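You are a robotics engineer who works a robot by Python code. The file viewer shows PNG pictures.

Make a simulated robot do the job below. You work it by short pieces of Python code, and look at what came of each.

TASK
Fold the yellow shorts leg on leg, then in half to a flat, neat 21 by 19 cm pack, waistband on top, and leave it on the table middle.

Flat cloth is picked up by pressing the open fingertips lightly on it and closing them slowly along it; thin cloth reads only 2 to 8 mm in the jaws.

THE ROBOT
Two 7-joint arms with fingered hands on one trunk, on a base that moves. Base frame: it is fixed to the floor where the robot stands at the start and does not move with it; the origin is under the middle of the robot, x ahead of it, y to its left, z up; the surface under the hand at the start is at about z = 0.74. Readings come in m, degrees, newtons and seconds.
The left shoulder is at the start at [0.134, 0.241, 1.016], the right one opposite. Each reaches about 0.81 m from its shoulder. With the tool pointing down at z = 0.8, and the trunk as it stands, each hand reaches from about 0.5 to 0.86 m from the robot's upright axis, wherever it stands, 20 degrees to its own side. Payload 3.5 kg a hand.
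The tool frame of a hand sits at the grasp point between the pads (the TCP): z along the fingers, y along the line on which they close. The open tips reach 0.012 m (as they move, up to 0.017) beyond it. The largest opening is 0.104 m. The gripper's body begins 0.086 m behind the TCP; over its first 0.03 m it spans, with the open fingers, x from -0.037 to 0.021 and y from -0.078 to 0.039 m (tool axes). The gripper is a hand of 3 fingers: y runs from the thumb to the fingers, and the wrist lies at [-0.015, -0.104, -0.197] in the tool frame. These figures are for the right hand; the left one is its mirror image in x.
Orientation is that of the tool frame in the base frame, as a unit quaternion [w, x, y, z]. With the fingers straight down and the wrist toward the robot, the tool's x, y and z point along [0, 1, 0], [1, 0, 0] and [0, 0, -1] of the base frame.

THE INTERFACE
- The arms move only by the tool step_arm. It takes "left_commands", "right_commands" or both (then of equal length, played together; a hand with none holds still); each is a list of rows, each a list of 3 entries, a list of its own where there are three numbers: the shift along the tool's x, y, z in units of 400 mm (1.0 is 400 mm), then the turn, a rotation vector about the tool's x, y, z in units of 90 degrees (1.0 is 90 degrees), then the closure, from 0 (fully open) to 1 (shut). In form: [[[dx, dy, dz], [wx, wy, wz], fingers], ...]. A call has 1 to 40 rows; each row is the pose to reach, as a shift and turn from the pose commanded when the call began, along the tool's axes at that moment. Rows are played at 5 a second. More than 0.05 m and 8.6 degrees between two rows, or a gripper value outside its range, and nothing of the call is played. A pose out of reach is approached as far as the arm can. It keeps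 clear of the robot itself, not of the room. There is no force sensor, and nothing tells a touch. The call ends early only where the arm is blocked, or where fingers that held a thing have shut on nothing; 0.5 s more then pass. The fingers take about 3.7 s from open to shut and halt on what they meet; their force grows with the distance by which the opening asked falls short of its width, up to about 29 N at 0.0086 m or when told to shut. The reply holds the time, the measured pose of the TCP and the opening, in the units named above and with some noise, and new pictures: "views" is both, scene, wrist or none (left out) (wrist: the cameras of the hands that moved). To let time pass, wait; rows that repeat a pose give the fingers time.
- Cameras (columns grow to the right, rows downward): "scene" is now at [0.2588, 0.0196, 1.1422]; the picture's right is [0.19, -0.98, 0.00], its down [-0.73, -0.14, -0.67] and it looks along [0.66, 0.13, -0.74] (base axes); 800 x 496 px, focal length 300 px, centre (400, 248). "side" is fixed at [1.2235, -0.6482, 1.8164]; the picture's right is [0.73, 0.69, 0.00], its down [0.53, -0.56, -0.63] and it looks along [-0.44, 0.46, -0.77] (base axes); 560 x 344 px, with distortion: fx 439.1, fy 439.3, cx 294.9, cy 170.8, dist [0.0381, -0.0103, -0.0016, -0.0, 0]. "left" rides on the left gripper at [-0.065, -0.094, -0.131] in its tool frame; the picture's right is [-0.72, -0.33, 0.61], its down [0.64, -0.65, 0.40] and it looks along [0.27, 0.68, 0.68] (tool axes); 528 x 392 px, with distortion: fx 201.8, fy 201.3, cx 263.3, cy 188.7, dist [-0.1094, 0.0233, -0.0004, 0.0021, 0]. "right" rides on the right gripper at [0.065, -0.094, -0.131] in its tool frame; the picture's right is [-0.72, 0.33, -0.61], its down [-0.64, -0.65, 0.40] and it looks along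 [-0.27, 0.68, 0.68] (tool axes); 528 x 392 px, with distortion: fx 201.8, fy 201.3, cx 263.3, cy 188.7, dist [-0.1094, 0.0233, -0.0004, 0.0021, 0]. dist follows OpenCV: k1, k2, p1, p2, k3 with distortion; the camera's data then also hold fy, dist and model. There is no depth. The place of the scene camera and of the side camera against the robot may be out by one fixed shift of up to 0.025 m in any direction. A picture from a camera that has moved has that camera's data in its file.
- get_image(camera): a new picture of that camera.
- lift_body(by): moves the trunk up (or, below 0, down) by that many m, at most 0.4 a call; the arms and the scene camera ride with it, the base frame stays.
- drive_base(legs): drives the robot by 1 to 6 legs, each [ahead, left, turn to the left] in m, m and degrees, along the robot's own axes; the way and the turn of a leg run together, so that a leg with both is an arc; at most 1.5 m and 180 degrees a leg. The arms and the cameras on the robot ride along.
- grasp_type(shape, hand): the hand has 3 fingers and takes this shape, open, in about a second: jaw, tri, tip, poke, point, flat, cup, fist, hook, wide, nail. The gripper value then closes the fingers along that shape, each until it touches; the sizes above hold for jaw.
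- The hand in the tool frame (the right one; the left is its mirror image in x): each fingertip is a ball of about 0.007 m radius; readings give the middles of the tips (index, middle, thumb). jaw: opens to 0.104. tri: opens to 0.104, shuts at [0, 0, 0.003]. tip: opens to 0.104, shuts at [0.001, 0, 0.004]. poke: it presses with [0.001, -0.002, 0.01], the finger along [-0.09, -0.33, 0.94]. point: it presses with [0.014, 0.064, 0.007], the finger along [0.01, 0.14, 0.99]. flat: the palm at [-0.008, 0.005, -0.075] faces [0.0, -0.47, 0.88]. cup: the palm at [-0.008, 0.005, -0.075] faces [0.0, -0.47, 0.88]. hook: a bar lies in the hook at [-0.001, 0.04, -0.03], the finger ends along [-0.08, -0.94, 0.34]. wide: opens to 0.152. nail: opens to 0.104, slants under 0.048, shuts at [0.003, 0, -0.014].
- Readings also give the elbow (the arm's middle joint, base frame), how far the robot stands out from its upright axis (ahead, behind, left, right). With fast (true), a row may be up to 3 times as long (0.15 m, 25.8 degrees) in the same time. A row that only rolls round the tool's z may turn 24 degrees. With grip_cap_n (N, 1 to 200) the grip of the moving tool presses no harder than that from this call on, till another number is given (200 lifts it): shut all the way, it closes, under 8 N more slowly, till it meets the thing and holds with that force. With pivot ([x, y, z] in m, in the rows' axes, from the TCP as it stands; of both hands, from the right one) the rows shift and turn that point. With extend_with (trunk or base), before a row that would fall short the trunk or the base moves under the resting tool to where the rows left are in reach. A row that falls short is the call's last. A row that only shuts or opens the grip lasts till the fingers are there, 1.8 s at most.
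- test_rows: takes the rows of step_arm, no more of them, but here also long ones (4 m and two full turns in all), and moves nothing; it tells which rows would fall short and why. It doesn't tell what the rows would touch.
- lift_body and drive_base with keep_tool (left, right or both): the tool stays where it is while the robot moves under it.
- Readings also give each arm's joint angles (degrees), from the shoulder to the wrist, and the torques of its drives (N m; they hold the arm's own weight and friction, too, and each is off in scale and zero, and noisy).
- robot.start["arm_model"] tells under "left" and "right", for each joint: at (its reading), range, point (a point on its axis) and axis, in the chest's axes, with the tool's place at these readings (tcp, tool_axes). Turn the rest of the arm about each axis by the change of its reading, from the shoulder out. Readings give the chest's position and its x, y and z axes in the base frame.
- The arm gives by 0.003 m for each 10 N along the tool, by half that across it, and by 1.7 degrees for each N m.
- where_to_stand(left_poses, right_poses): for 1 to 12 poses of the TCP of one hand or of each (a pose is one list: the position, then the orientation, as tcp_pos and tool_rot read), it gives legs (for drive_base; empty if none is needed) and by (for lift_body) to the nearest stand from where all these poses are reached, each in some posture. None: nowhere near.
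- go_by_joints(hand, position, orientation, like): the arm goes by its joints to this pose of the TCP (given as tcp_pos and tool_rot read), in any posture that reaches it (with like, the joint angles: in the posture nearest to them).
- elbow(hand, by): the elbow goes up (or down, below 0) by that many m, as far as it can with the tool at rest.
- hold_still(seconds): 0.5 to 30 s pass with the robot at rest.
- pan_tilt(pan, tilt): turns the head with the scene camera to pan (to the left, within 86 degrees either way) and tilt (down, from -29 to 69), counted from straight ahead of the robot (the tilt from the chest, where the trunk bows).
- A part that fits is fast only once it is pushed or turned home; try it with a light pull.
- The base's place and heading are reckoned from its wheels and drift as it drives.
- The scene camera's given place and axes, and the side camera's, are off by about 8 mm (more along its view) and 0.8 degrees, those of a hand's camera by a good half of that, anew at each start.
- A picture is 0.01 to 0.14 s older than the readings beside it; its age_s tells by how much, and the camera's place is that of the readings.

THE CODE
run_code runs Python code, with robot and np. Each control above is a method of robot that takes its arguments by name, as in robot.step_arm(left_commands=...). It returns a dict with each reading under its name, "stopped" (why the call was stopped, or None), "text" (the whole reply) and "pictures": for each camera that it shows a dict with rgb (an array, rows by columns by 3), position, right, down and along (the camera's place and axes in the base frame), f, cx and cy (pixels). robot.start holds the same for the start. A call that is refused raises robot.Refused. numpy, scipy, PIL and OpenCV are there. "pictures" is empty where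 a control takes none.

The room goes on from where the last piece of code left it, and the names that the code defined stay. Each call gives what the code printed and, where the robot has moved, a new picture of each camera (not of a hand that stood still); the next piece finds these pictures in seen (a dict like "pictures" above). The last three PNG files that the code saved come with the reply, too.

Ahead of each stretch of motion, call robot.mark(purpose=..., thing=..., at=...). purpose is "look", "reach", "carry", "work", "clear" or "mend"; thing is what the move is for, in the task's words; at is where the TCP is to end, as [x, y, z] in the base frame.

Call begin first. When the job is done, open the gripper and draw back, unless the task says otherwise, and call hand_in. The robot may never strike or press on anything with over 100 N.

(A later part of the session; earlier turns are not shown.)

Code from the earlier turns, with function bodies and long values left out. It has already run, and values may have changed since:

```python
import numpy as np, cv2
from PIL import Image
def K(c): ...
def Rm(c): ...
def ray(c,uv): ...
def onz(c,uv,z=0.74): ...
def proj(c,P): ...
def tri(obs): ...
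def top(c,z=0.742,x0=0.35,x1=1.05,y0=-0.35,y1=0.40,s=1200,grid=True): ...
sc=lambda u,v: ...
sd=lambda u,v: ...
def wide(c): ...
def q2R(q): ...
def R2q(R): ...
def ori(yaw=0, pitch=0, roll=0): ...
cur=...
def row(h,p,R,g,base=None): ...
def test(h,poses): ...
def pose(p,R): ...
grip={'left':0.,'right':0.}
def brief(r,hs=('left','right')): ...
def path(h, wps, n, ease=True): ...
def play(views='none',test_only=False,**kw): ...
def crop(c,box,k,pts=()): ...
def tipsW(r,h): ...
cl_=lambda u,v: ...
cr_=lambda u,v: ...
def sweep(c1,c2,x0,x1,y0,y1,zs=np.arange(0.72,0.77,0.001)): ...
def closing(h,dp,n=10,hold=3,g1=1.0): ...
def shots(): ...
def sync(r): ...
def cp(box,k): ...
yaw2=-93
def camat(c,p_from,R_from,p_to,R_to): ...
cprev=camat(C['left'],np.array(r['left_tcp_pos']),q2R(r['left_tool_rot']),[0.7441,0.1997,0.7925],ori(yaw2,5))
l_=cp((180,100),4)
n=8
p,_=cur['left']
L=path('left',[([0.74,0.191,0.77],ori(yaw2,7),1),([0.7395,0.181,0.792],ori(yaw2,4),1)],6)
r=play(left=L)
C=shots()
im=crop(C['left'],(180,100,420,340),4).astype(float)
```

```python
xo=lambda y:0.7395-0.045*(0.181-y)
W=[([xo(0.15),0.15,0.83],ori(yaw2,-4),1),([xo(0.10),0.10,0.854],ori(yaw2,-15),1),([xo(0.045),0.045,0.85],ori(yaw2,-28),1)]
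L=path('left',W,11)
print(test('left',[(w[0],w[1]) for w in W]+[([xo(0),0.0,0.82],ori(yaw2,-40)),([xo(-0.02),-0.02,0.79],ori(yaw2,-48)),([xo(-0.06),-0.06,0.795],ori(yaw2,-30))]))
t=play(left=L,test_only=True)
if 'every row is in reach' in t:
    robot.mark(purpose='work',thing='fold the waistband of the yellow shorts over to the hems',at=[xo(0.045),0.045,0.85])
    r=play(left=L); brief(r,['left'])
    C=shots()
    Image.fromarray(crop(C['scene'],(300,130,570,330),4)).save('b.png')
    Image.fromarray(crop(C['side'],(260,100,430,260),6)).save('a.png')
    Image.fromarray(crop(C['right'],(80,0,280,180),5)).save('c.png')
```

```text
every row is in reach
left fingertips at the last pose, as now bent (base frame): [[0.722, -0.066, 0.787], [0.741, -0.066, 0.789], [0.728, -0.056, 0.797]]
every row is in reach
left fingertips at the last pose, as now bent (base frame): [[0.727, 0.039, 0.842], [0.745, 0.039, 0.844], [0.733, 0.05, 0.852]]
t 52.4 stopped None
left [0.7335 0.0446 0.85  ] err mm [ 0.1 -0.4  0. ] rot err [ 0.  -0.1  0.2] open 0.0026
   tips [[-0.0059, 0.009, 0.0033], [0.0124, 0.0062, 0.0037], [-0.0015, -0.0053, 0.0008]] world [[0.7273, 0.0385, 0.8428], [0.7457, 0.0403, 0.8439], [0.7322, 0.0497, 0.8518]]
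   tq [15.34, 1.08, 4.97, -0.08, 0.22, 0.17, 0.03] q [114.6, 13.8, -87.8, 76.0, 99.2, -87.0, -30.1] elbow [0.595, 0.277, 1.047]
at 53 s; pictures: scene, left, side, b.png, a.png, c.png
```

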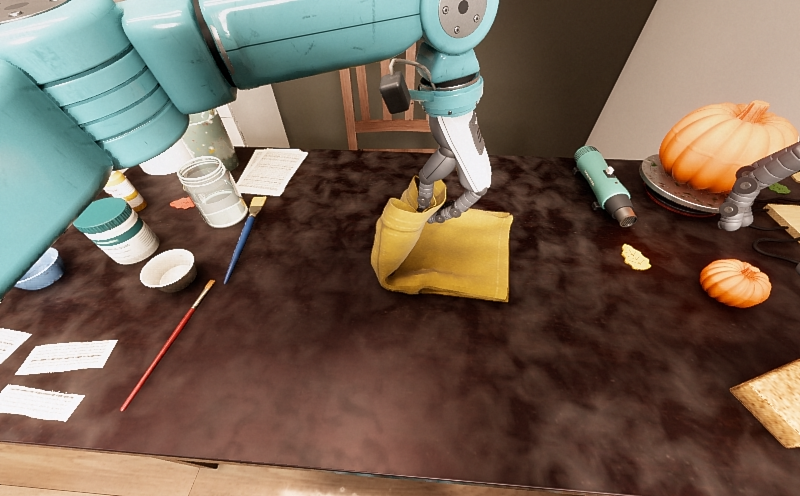

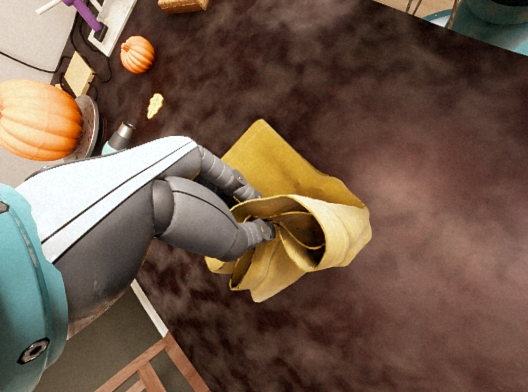

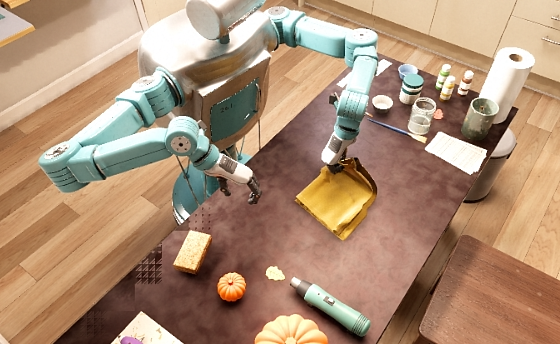

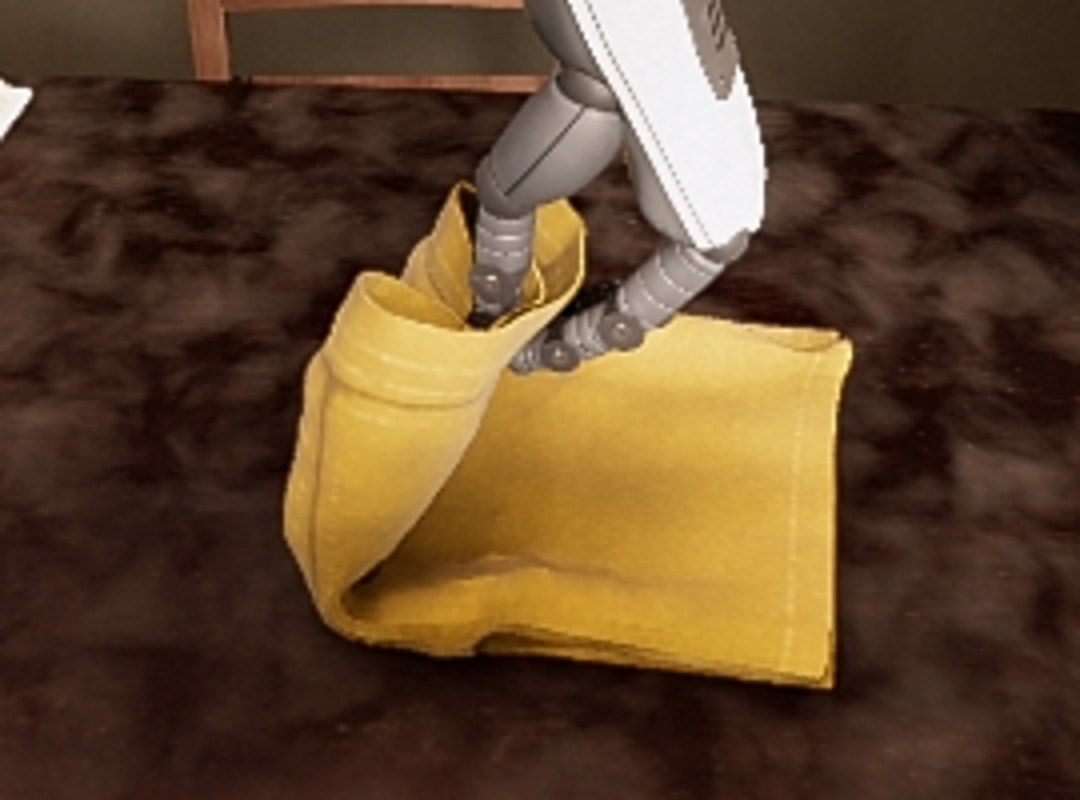

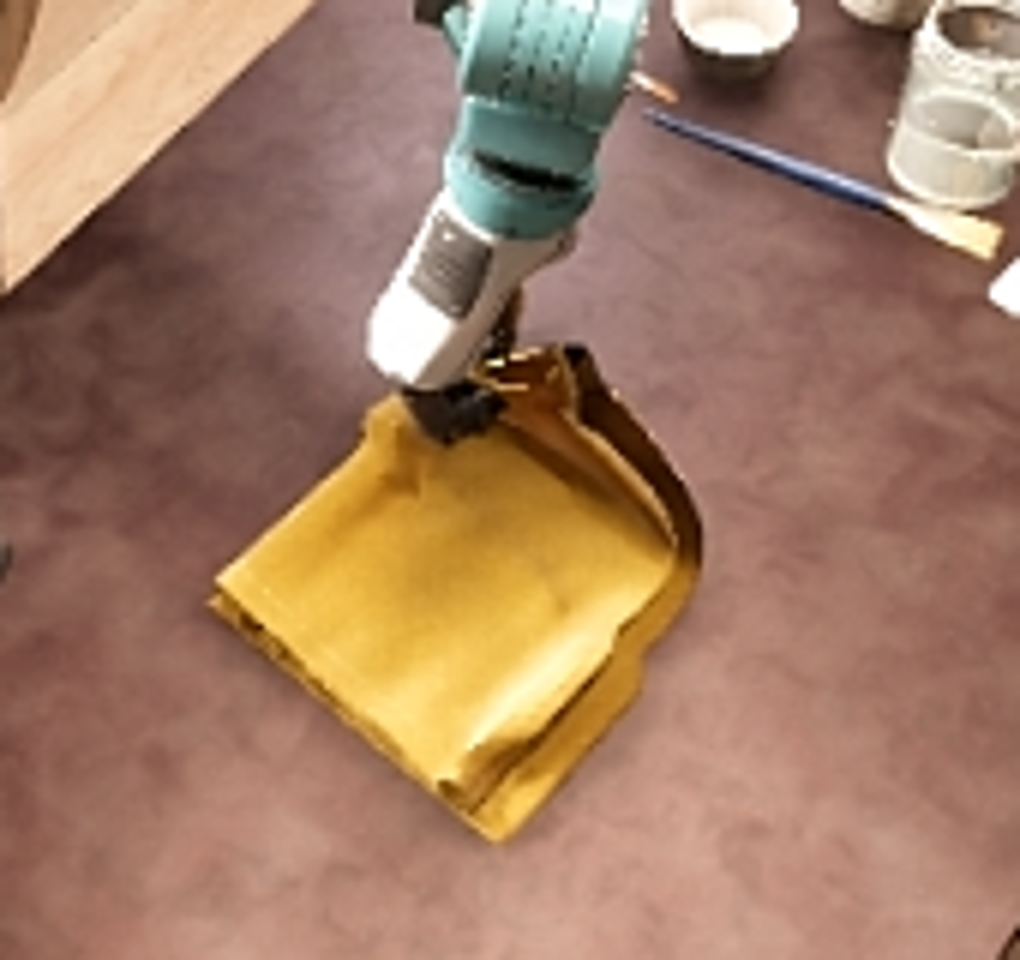

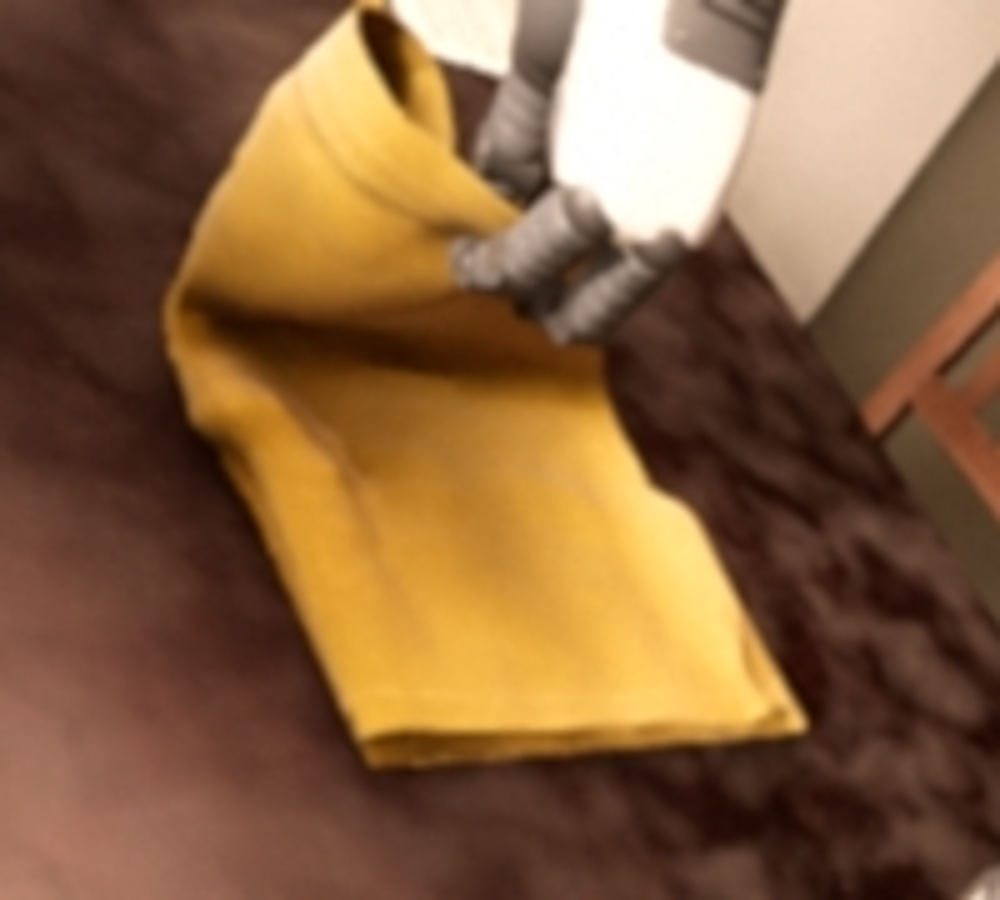

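```python
W=[([xo(0.01),0.01,0.828],ori(yaw2,-39),1),([xo(-0.016),-0.016,0.794],ori(yaw2,-49),1)]
L=path('left',W,8)
t=play(left=L,test_only=True)
if 'every row is in reach' in t:
    robot.mark(purpose='work',thing='fold the waistband of the yellow shorts over to the hems',at=[xo(-0.016),-0.016,0.794])
    r=play(left=L); brief(r,['left'])
    C=shots()
    Image.fromarray(crop(C['scene'],(330,150,570,330),5)).save('b.png')
    Image.fromarray(np.hstack([top(C['side'],0.76,0.6,0.95,-0.15,0.15,2000),top(C['left'],0.76,0.6,0.95,-0.15,0.15,2000)])).save('a.png')
    Image.fromarray(crop(C['right'],(80,0,280,180),5)).save('c.png')
```

```text
every row is in reach
left fingertips at the last pose, as now bent (base frame): [[0.725, -0.019, 0.785], [0.743, -0.019, 0.788], [0.73, -0.012, 0.797]]
t 54.6 stopped None
left [ 0.7308 -0.0164  0.7939] err mm [ 0.2 -0.4 -0.1] rot err [ 0.1  0.  -0.1] open 0.0026
   tips [[-0.0059, 0.009, 0.0033], [0.0124, 0.0062, 0.0037], [-0.0015, -0.0053, 0.0008]] world [[0.7247, -0.0195, 0.7849], [0.7431, -0.0183, 0.7868], [0.7295, -0.0122, 0.7974]]
   tq [14.63, 0.68, 3.07, 0.05, 0.02, -0.13, 0.03] q [111.0, -14.2, -98.3, 47.2, 91.4, -95.3, -32.1] elbow [0.582, 0.131, 1.022]
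at 55 s; pictures: scene, left, side, b.png, a.png, c.png
```

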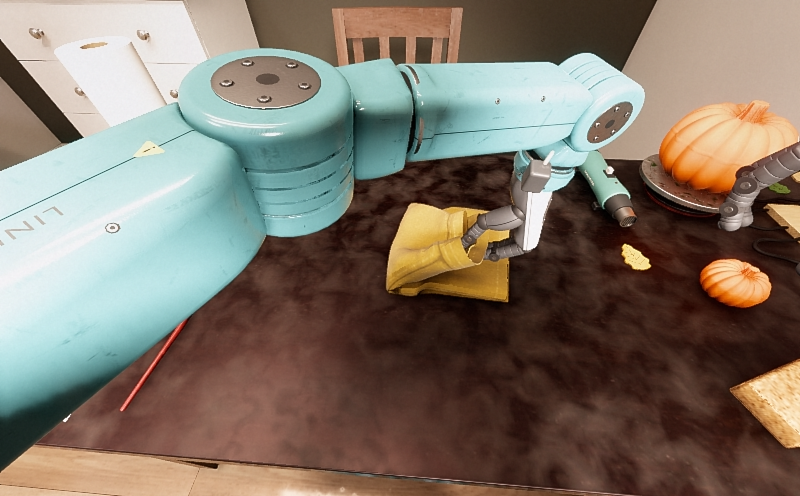

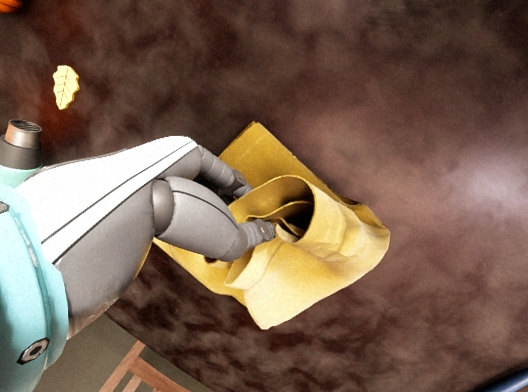

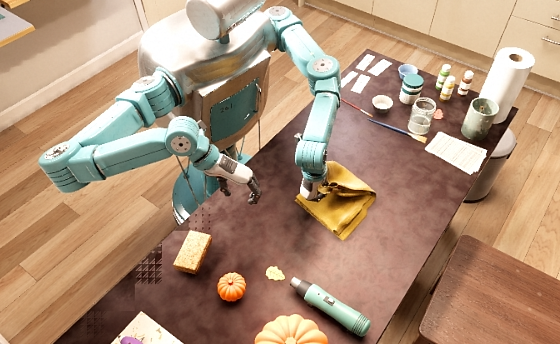

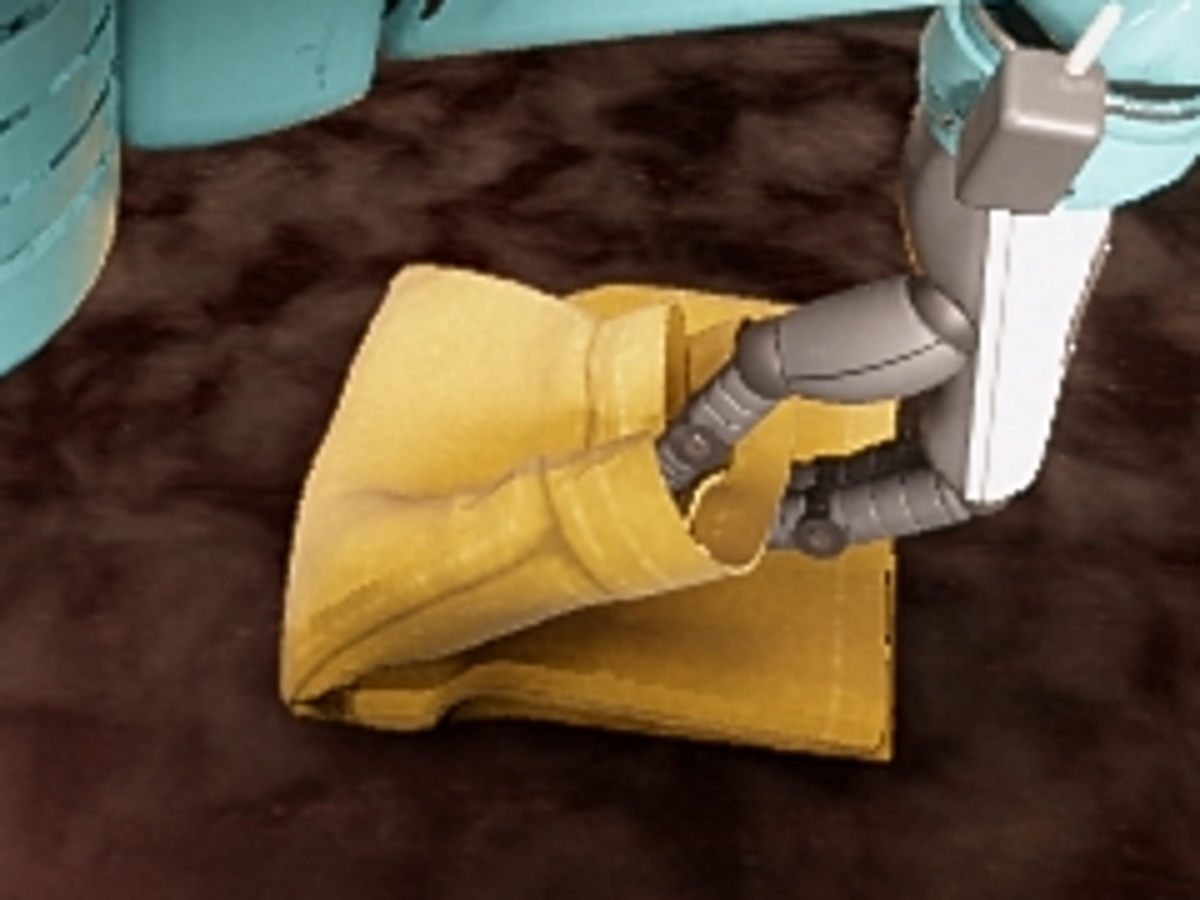

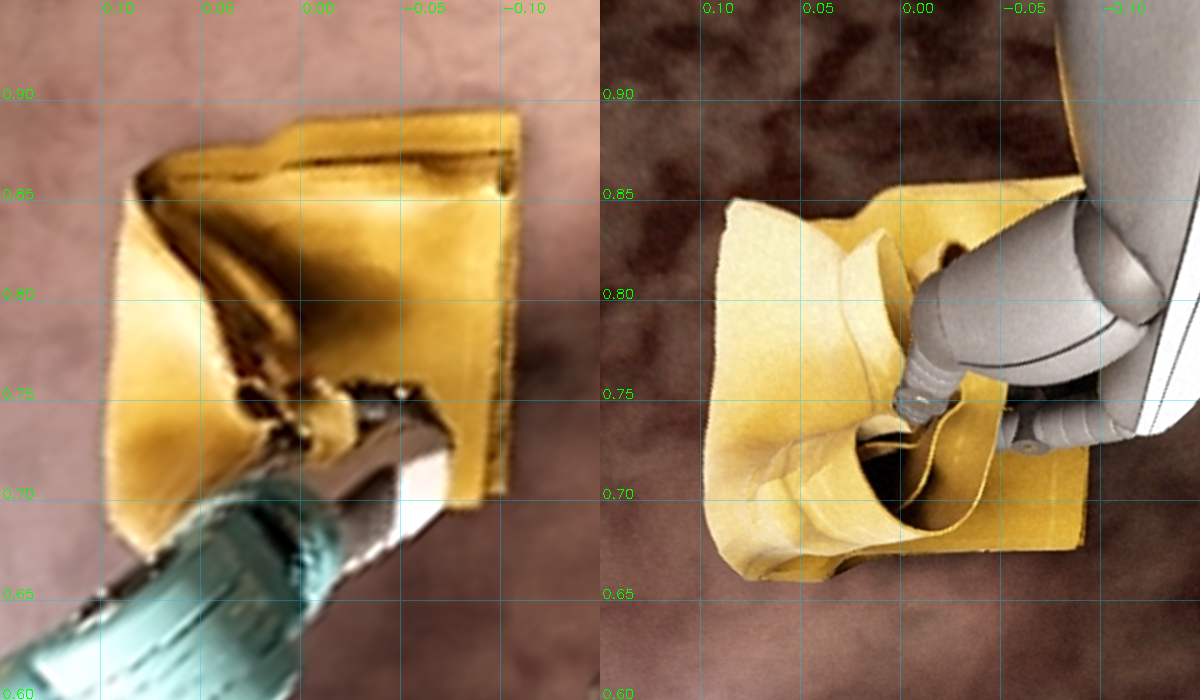

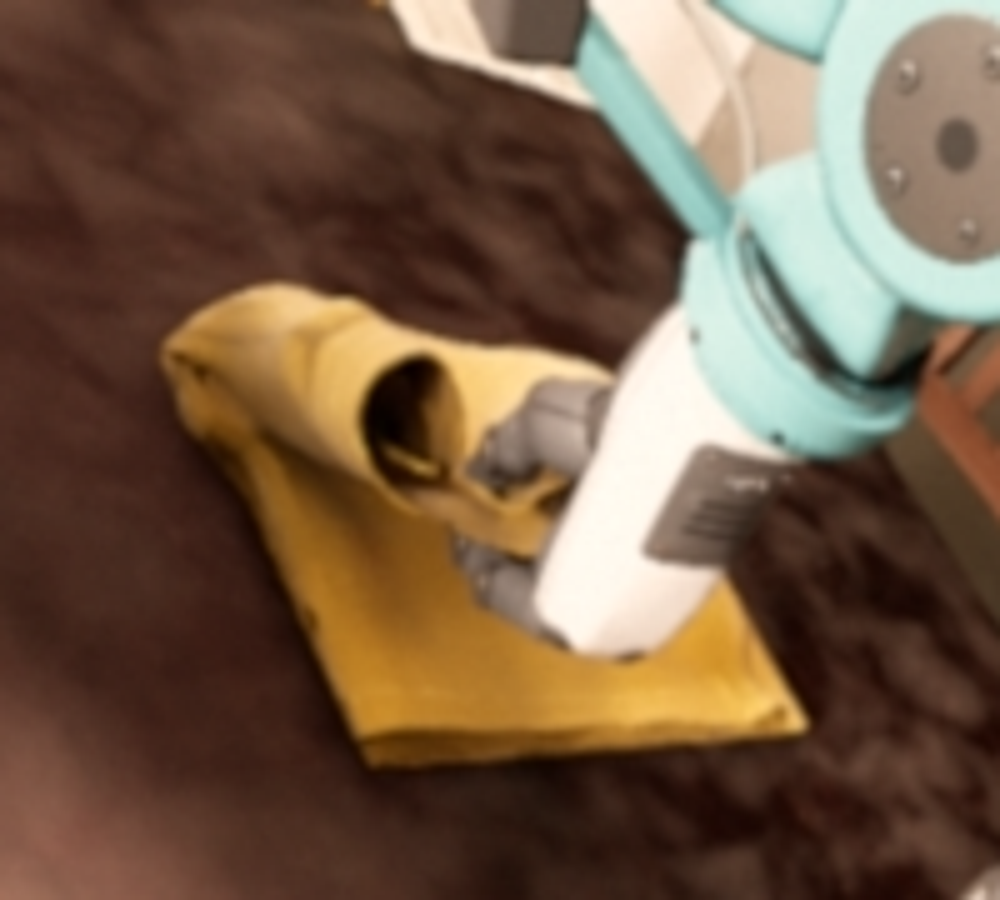

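```python
L1=path('left',[([xo(-0.048),-0.048,0.789],ori(yaw2,-40),1)],5)
t=play(left=L1,test_only=True)
print(test('left',[([xo(-0.048),-0.048,0.789],ori(yaw2,-40)),([xo(-0.07),-0.07,0.792],ori(yaw2,-25)),([xo(-0.105),-0.105,0.80],ori(yaw2,-15))]))
if 'every row is in reach' in t:
    robot.mark(purpose='work',thing='fold the waistband of the yellow shorts over to the hems',at=[xo(-0.048),-0.048,0.789])
    r=play(left=L1); brief(r,['left'])
    C=shots()
    Image.fromarray(crop(C['scene'],(330,150,570,330),5)).save('b.png')
    Image.fromarray(np.hstack([top(C['side'],0.76,0.6,0.95,-0.15,0.15,2000),top(C['left'],0.76,0.6,0.95,-0.15,0.15,2000)])).save('a.png')
```

```text
every row is in reach
left fingertips at the last pose, as now bent (base frame): [[0.723, -0.052, 0.78], [0.741, -0.052, 0.783], [0.729, -0.044, 0.792]]
every row is in reach
left fingertips at the last pose, as now bent (base frame): [[0.72, -0.113, 0.794], [0.739, -0.111, 0.796], [0.726, -0.1, 0.801]]
t 56.0 stopped None
left [ 0.7294 -0.0484  0.7888] err mm [ 0.2 -0.4 -0.2] rot err [ 0.1  0.2 -0.1] open 0.0026
   tips [[-0.0059, 0.009, 0.0033], [0.0124, 0.0062, 0.0037], [-0.0014, -0.0041, 0.0013]] world [[0.7232, -0.0528, 0.7805], [0.7416, -0.0514, 0.7819], [0.7282, -0.0444, 0.7905]]
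   tq [14.42, 0.35, 3.65, 0.3, 0.18, -0.01, 0.0] q [109.6, -13.7, -94.1, 47.5, 92.1, -90.2, -32.0] elbow [0.583, 0.133, 1.017]
at 56 s; pictures: scene, left, side, b.png, a.png
```

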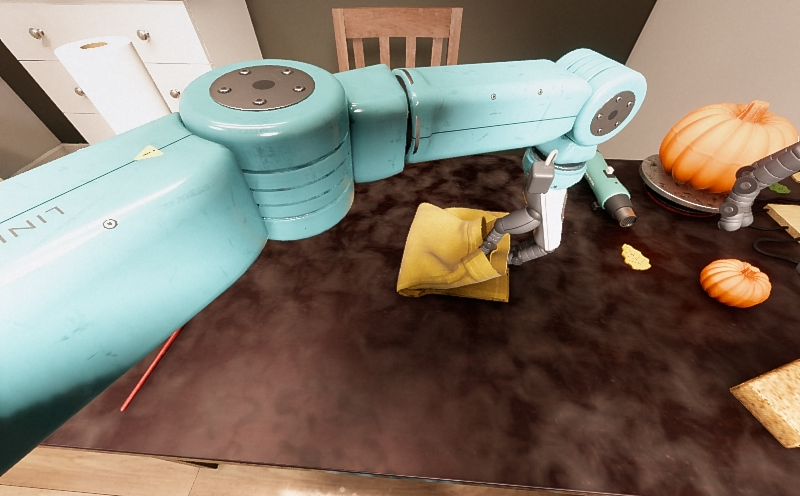

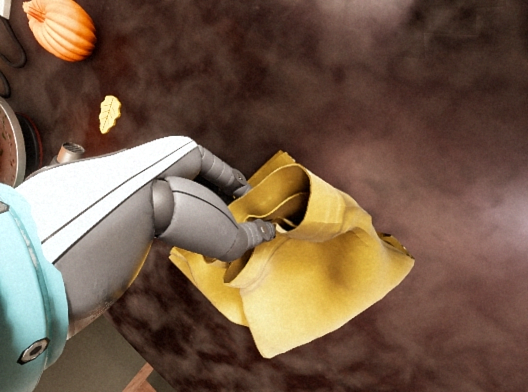

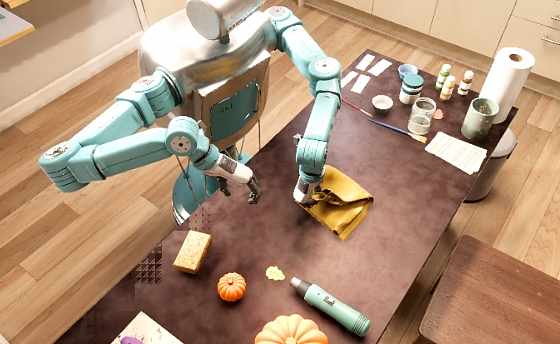

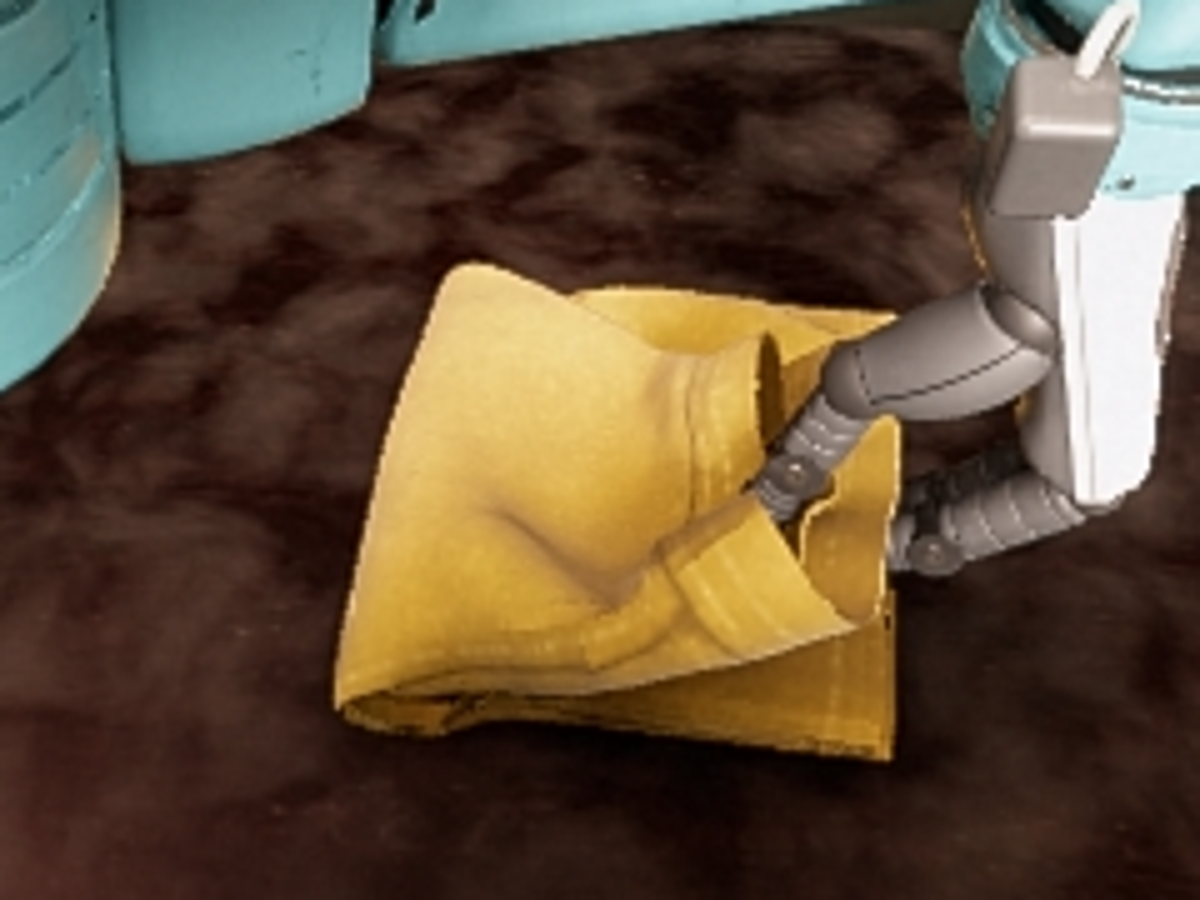

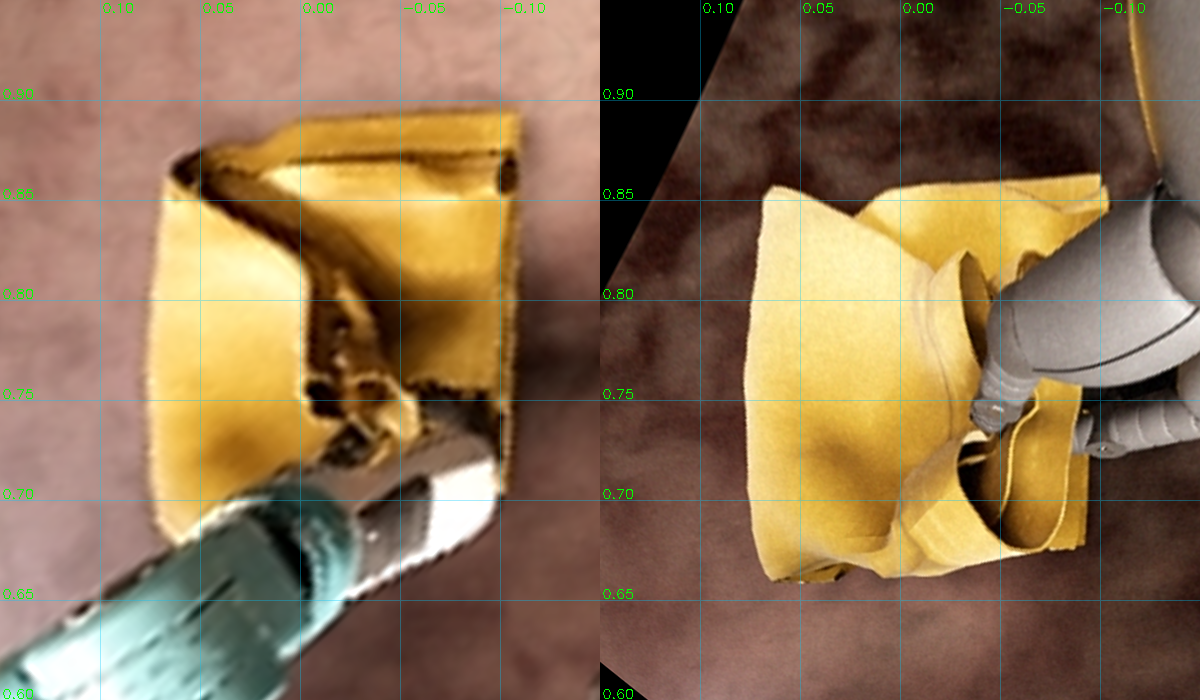

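```python
L=path('left',[([xo(-0.068),-0.068,0.792],ori(yaw2,-27),0.62)],8,ease=False)
c0=cur['left']; g0=grip['left']; cur['left']=(L[-1][0],L[-1][1]); grip['left']=0.62
L+=path('left',[([xo(-0.105),-0.105,0.798],ori(yaw2,-17),0.6),([xo(-0.12),-0.12,0.825],ori(yaw2,-10),0.6)],8)
cur['left']=c0; grip['left']=g0
t=play(left=L,test_only=True)
if 'every row is in reach' in t:
    robot.mark(purpose='clear',thing='waistband of the yellow shorts',at=[xo(-0.12),-0.12,0.825])
    r=play(left=L); brief(r,['left'])
    C=shots()
    Image.fromarray(crop(C['scene'],(330,150,570,330),5)).save('b.png')
    Image.fromarray(np.hstack([top(C['side'],0.76,0.6,0.95,-0.15,0.15,2000),top(C['left'],0.76,0.6,0.95,-0.15,0.15,2000)])).save('a.png')
    Image.fromarray(crop(C['right'],(80,0,280,180),5)).save('c.png')
```

```text
every row is in reach
left fingertips at the last pose, as now bent (base frame): [[0.72, -0.128, 0.82], [0.738, -0.126, 0.821], [0.725, -0.115, 0.825]]
t 59.8 stopped None
left [ 0.7262 -0.1204  0.8251] err mm [ 0.2 -0.4  0.1] rot err [-0.   0.1  0. ] open 0.0403
   tips [[-0.0065, 0.0279, 0.0043], [0.0116, 0.028, 0.0042], [-0.0003, -0.028, 0.0025]] world [[0.7183, -0.1468, 0.816], [0.7364, -0.1478, 0.8161], [0.7274, -0.0924, 0.8275]]
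   tq [15.24, 0.05, 4.63, 0.86, 0.41, 0.3, 0.08] q [107.3, -4.2, -82.7, 59.4, 98.8, -72.3, -31.0] elbow [0.595, 0.182, 1.012]
at 60 s; pictures: scene, left, side, b.png, a.png, c.png
```

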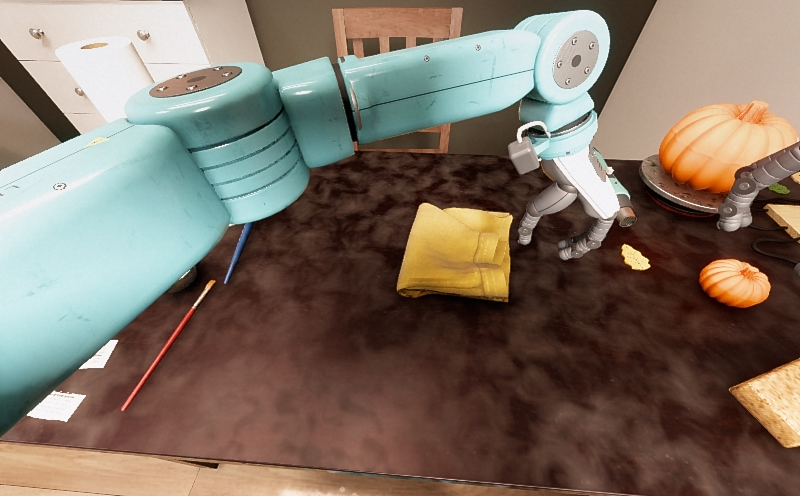

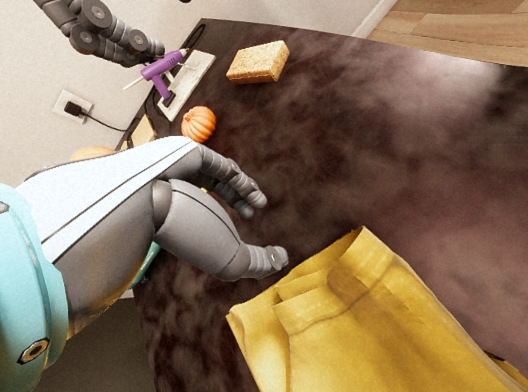

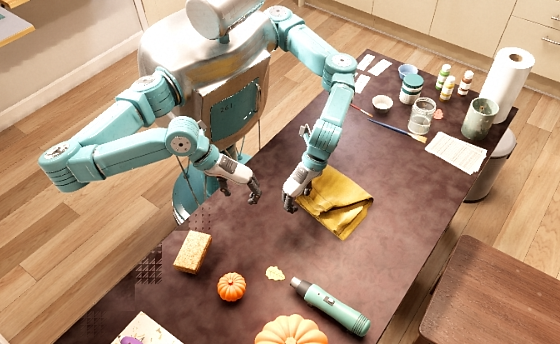

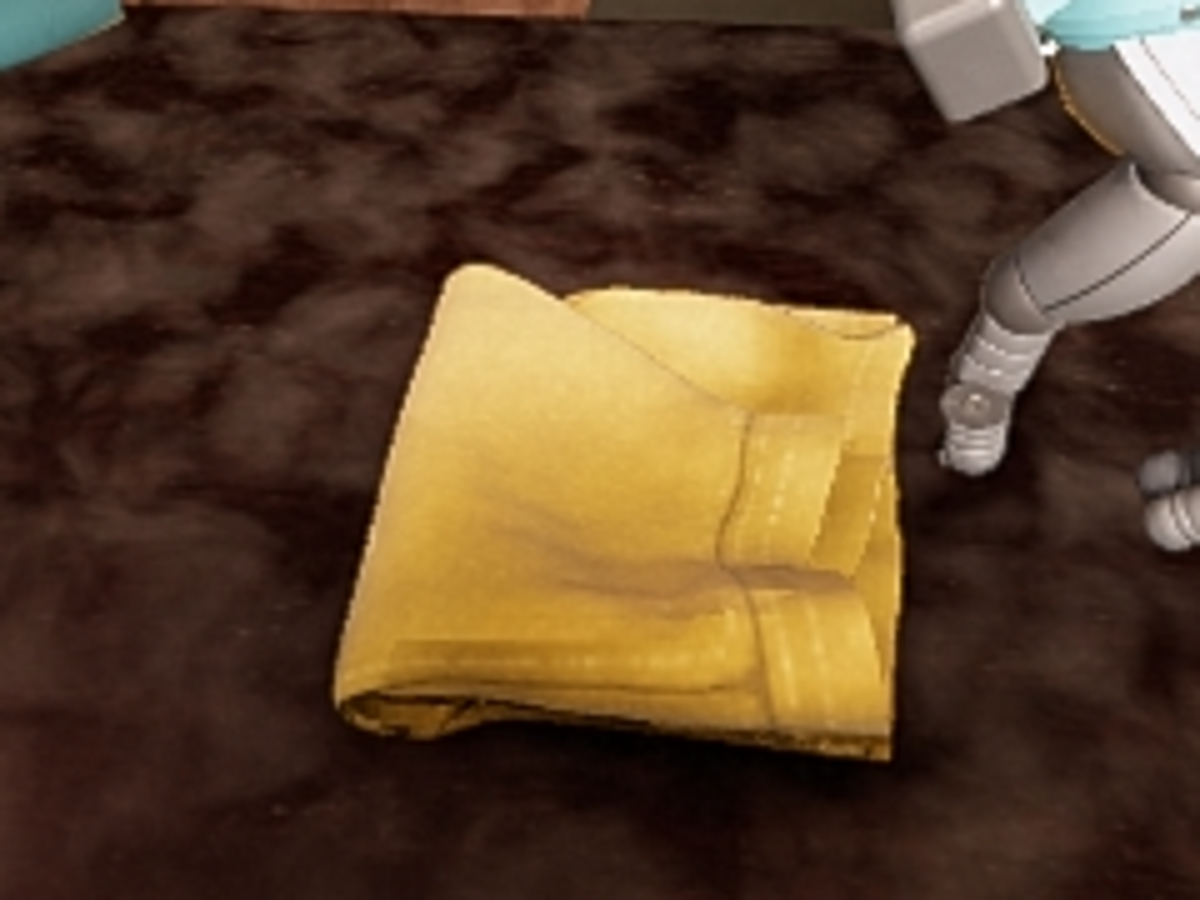

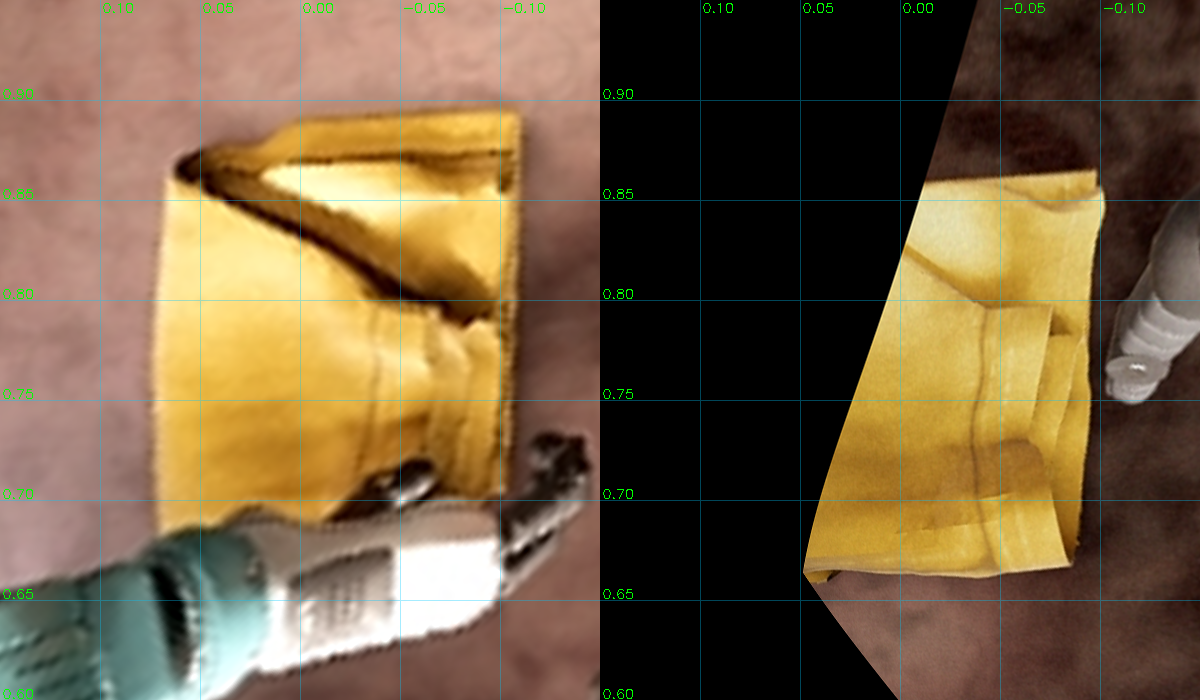

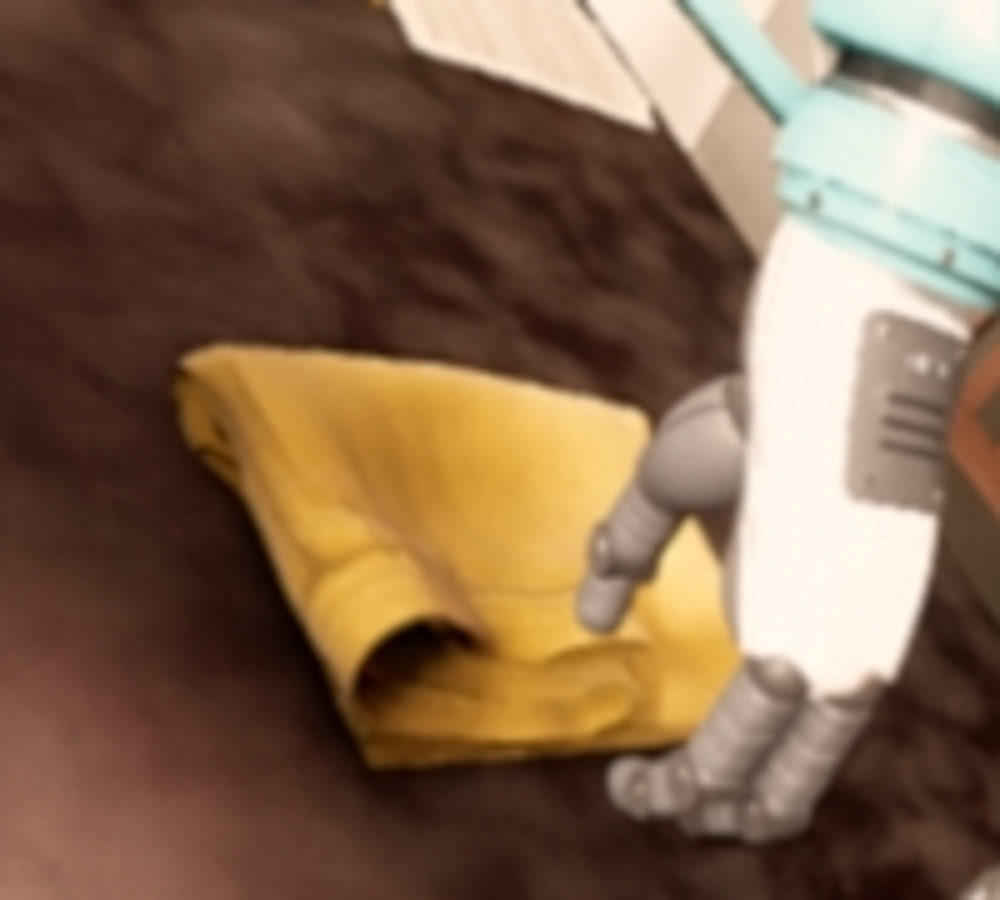

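```python
Image.fromarray(crop(C['left'],(215,210,515,392),4)).save('a.png')
Image.fromarray(crop(C['right'],(105,55,245,165),8)).save('b.png')
Image.fromarray(crop(C['side'],(285,155,385,250),10)).save('c.png')
for k in C: print(k,C[k]['position'])
```

```text
scene [0.4214 0.012  1.1421]
side [ 1.2234 -0.6482  1.8164]
left [ 0.666  -0.0472  0.97  ]
right [ 0.5462 -0.2605  1.061 ]
at 60 s; pictures: a.png, b.png, c.png
```

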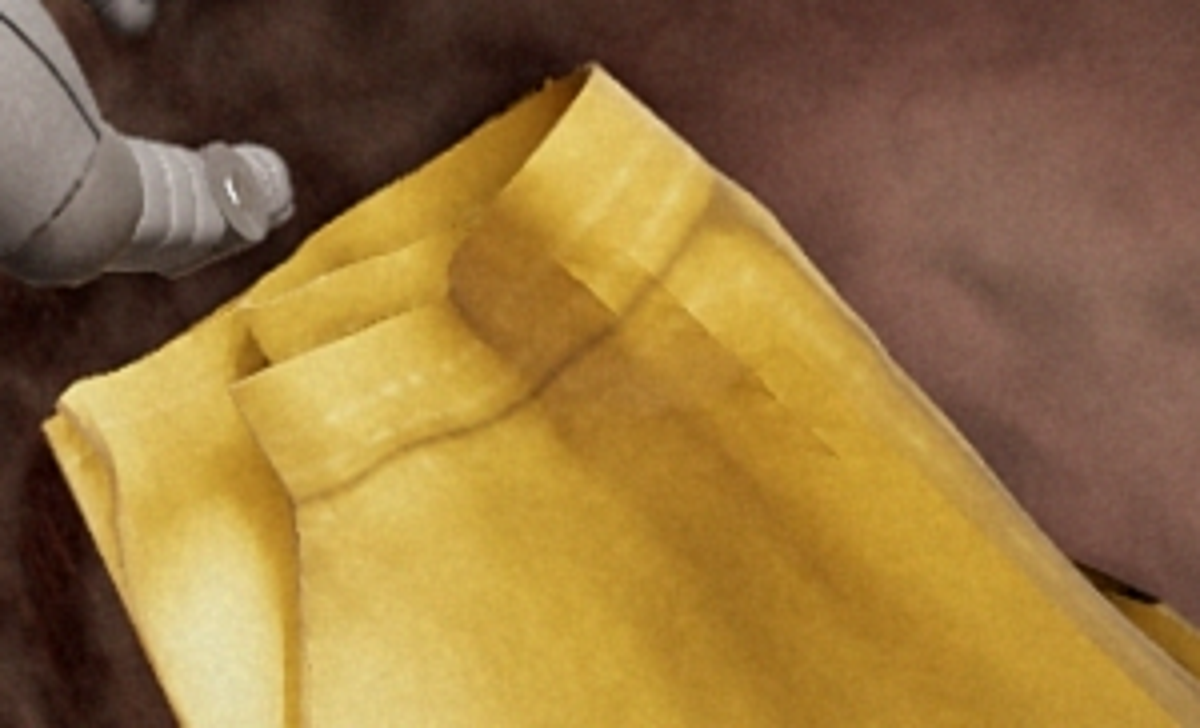

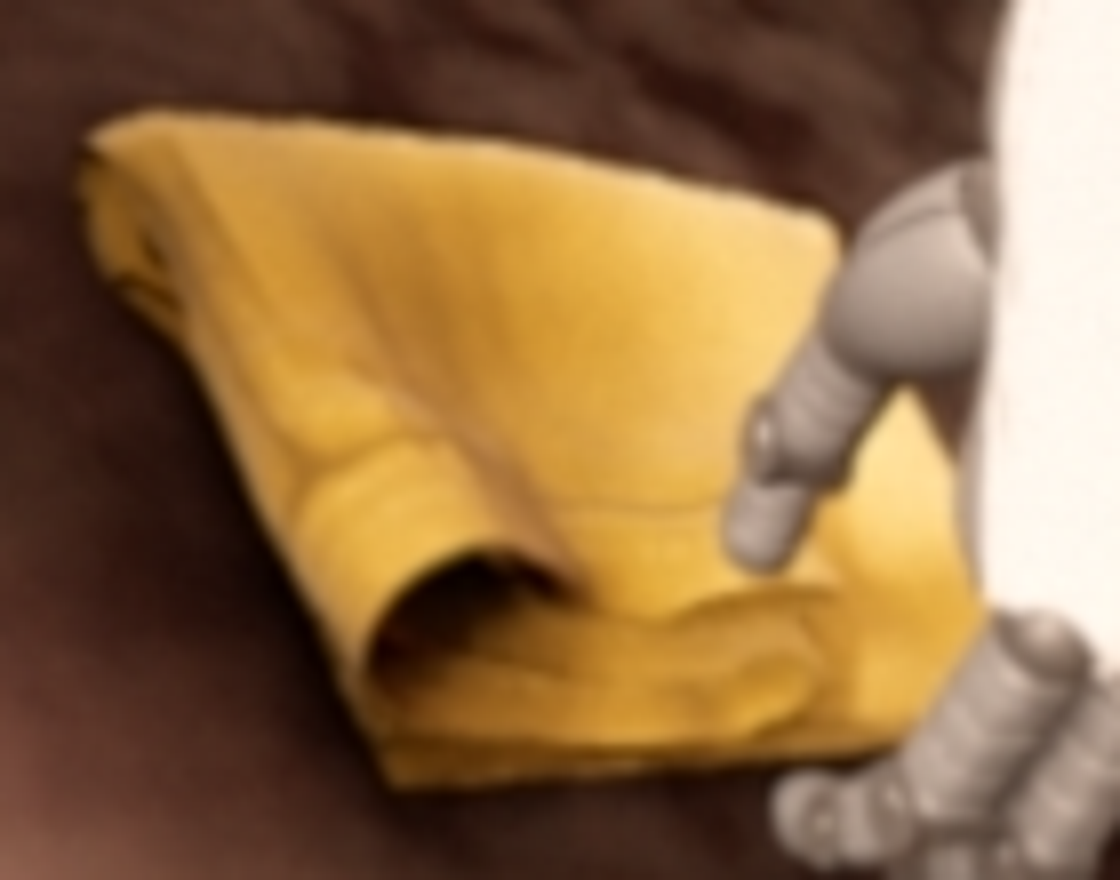

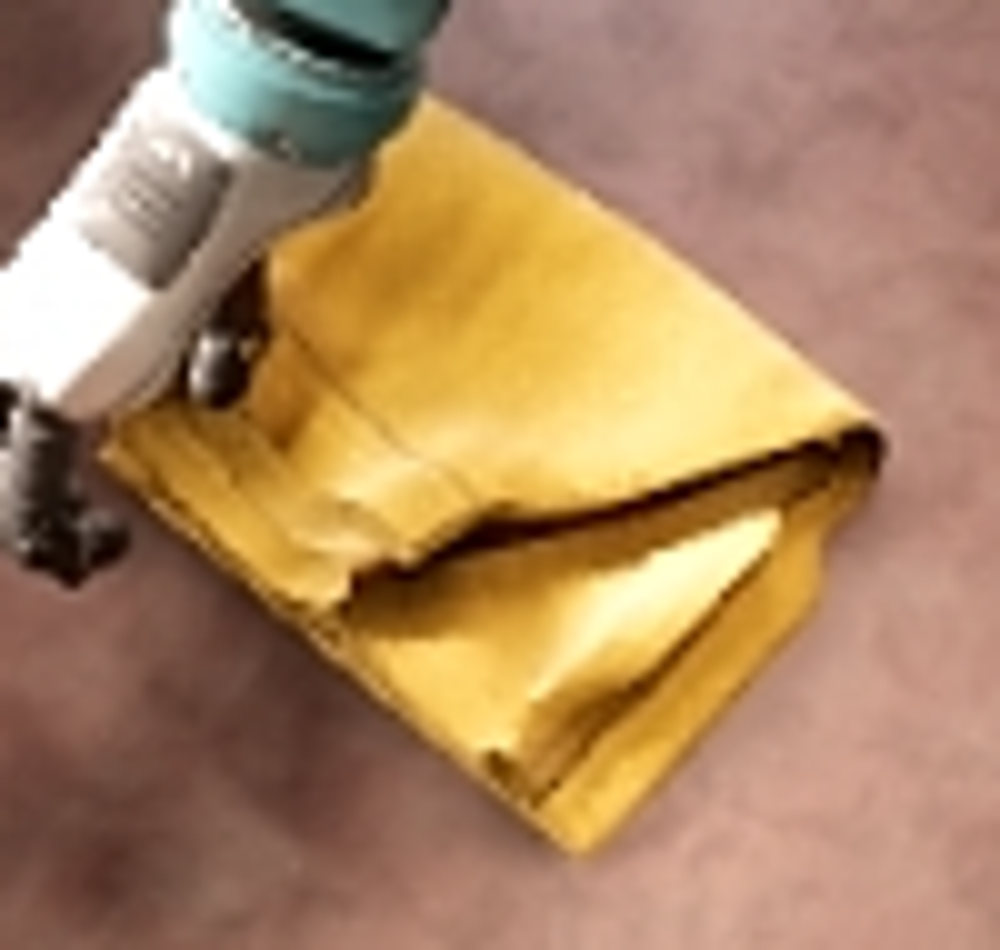

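```python
l_=cp((215,210),4); r_=cp((105,55),8); s_=cp((285,155),10); c_=cp((330,150),5)
def ony(c,uv,y):
    o,d=ray(c,uv); return o+d*(y-o[1])/d[1]
def show(n,obs):
    P,e=tri(obs); print(n,P.round(3),[x.tolist() for x in e]); return P
show('hem near',[(C['left'],l_(565,72)),(C['right'],r_(396,788))])
show('loop top edge',[(C['left'],l_(495,195)),(C['right'],r_(480,545))])
show('loop top seam',[(C['left'],l_(640,300)),(C['right'],r_(420,436))])
show('band far corner',[(C['left'],l_(232,387)),(C['right'],r_(835,590))])
show('band far corner s',[(C['left'],l_(232,387)),(C['side'],s_(415,565))])
show('hem far',[(C['left'],l_(42,425)),(C['side'],s_(582,856))])
show('fold far top',[(C['right'],r_(825,218)),(C['side'],s_(868,420))])
show('fold far top sc',[(C['right'],r_(825,218)),(C['scene'],c_(470,265))])
show('fold far top sc+side',[(C['side'],s_(868,420)),(C['scene'],c_(470,265))])
show('hem far sc+side',[(C['side'],s_(582,856)),(C['scene'],c_(895,313))])
show('fold near',[(C['right'],r_(85,150)),(C['scene'],c_(338,705))])
for u,v in [(150,112),(300,120),(500,140),(700,190),(820,215)]: print([ony(C['right'],r_(u,v),y).round(3) for y in (0.05,0.06)])
```

```text
hem near [ 0.676 -0.09   0.754] [[-1.6, 0.3], [-1.0, -0.2]]
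loop top edge [ 0.694 -0.068  0.803] [[5.0, -1.1], [2.6, 0.3]]
loop top seam [ 0.688 -0.041  0.803] [[0.8, -0.1], [0.4, 0.1]]
band far corner [ 0.779 -0.072  0.788] [[-0.3, 0.1], [-0.2, 0.0]]
band far corner s [ 0.797 -0.072  0.763] [[-0.3, 3.6], [-1.2, 0.4]]
hem far [ 0.886 -0.101  0.739] [[-0.3, 2.1], [-0.9, 0.4]]
fold far top [0.859 0.07  0.763] [[0.7, 3.1], [0.8, -2.2]]
fold far top sc [0.837 0.05  0.795] [[2.2, -1.6], [-0.1, 3.4]]
fold far top sc+side [0.867 0.052 0.778] [[0.1, -0.0], [0.1, 0.1]]
hem far sc+side [ 0.893 -0.109  0.759] [[-0.4, 0.2], [-0.5, -0.3]]
fold near [0.66  0.062 0.776] [[1.8, -1.0], [0.2, 2.4]]
[array([0.664, 0.05 , 0.795]), array([0.668, 0.06 , 0.787])]
[array([0.693, 0.05 , 0.798]), array([0.698, 0.06 , 0.79 ])]
[array([0.738, 0.05 , 0.8  ]), array([0.744, 0.06 , 0.791])]
[array([0.794, 0.05 , 0.793]), array([0.802, 0.06 , 0.784])]
[array([0.832, 0.05 , 0.79 ]), array([0.841, 0.06 , 0.782])]
at 60 s; pictures: none, as the robot has not moved
```

```python
robot.mark(purpose='reach',thing='raised waistband loop of the yellow shorts, to pat it flat',at=[0.69,-0.01,0.74])
r=robot.grasp_type(shape='flat',hand='left'); grip['left']=0.0; brief(r,['left'])
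C=shots()
Image.fromarray(crop(C['scene'],(470,80,720,330),4)).save('b.png')
Image.fromarray(crop(C['side'],(240,140,360,250),8)).save('a.png')
```

```text
t 60.7 stopped None
left [ 0.7261 -0.1204  0.825 ] err mm [ 0.1 -0.4  0. ] rot err [0.1 0.1 0.1] open 0.0958
   tips [[-0.0107, 0.0928, -0.0209], [0.0119, 0.102, -0.014], [-0.0472, 0.053, -0.0447]] world [[0.7107, -0.2148, 0.8293], [0.7328, -0.2237, 0.8209], [0.676, -0.178, 0.8598]]
   tq [14.8, 0.05, 4.55, 0.5, 0.44, 0.33, -0.01] q [107.3, -4.2, -82.7, 59.4, 98.8, -72.4, -31.0] elbow [0.595, 0.182, 1.012]
at 61 s; pictures: scene, left, side, b.png, a.png
```

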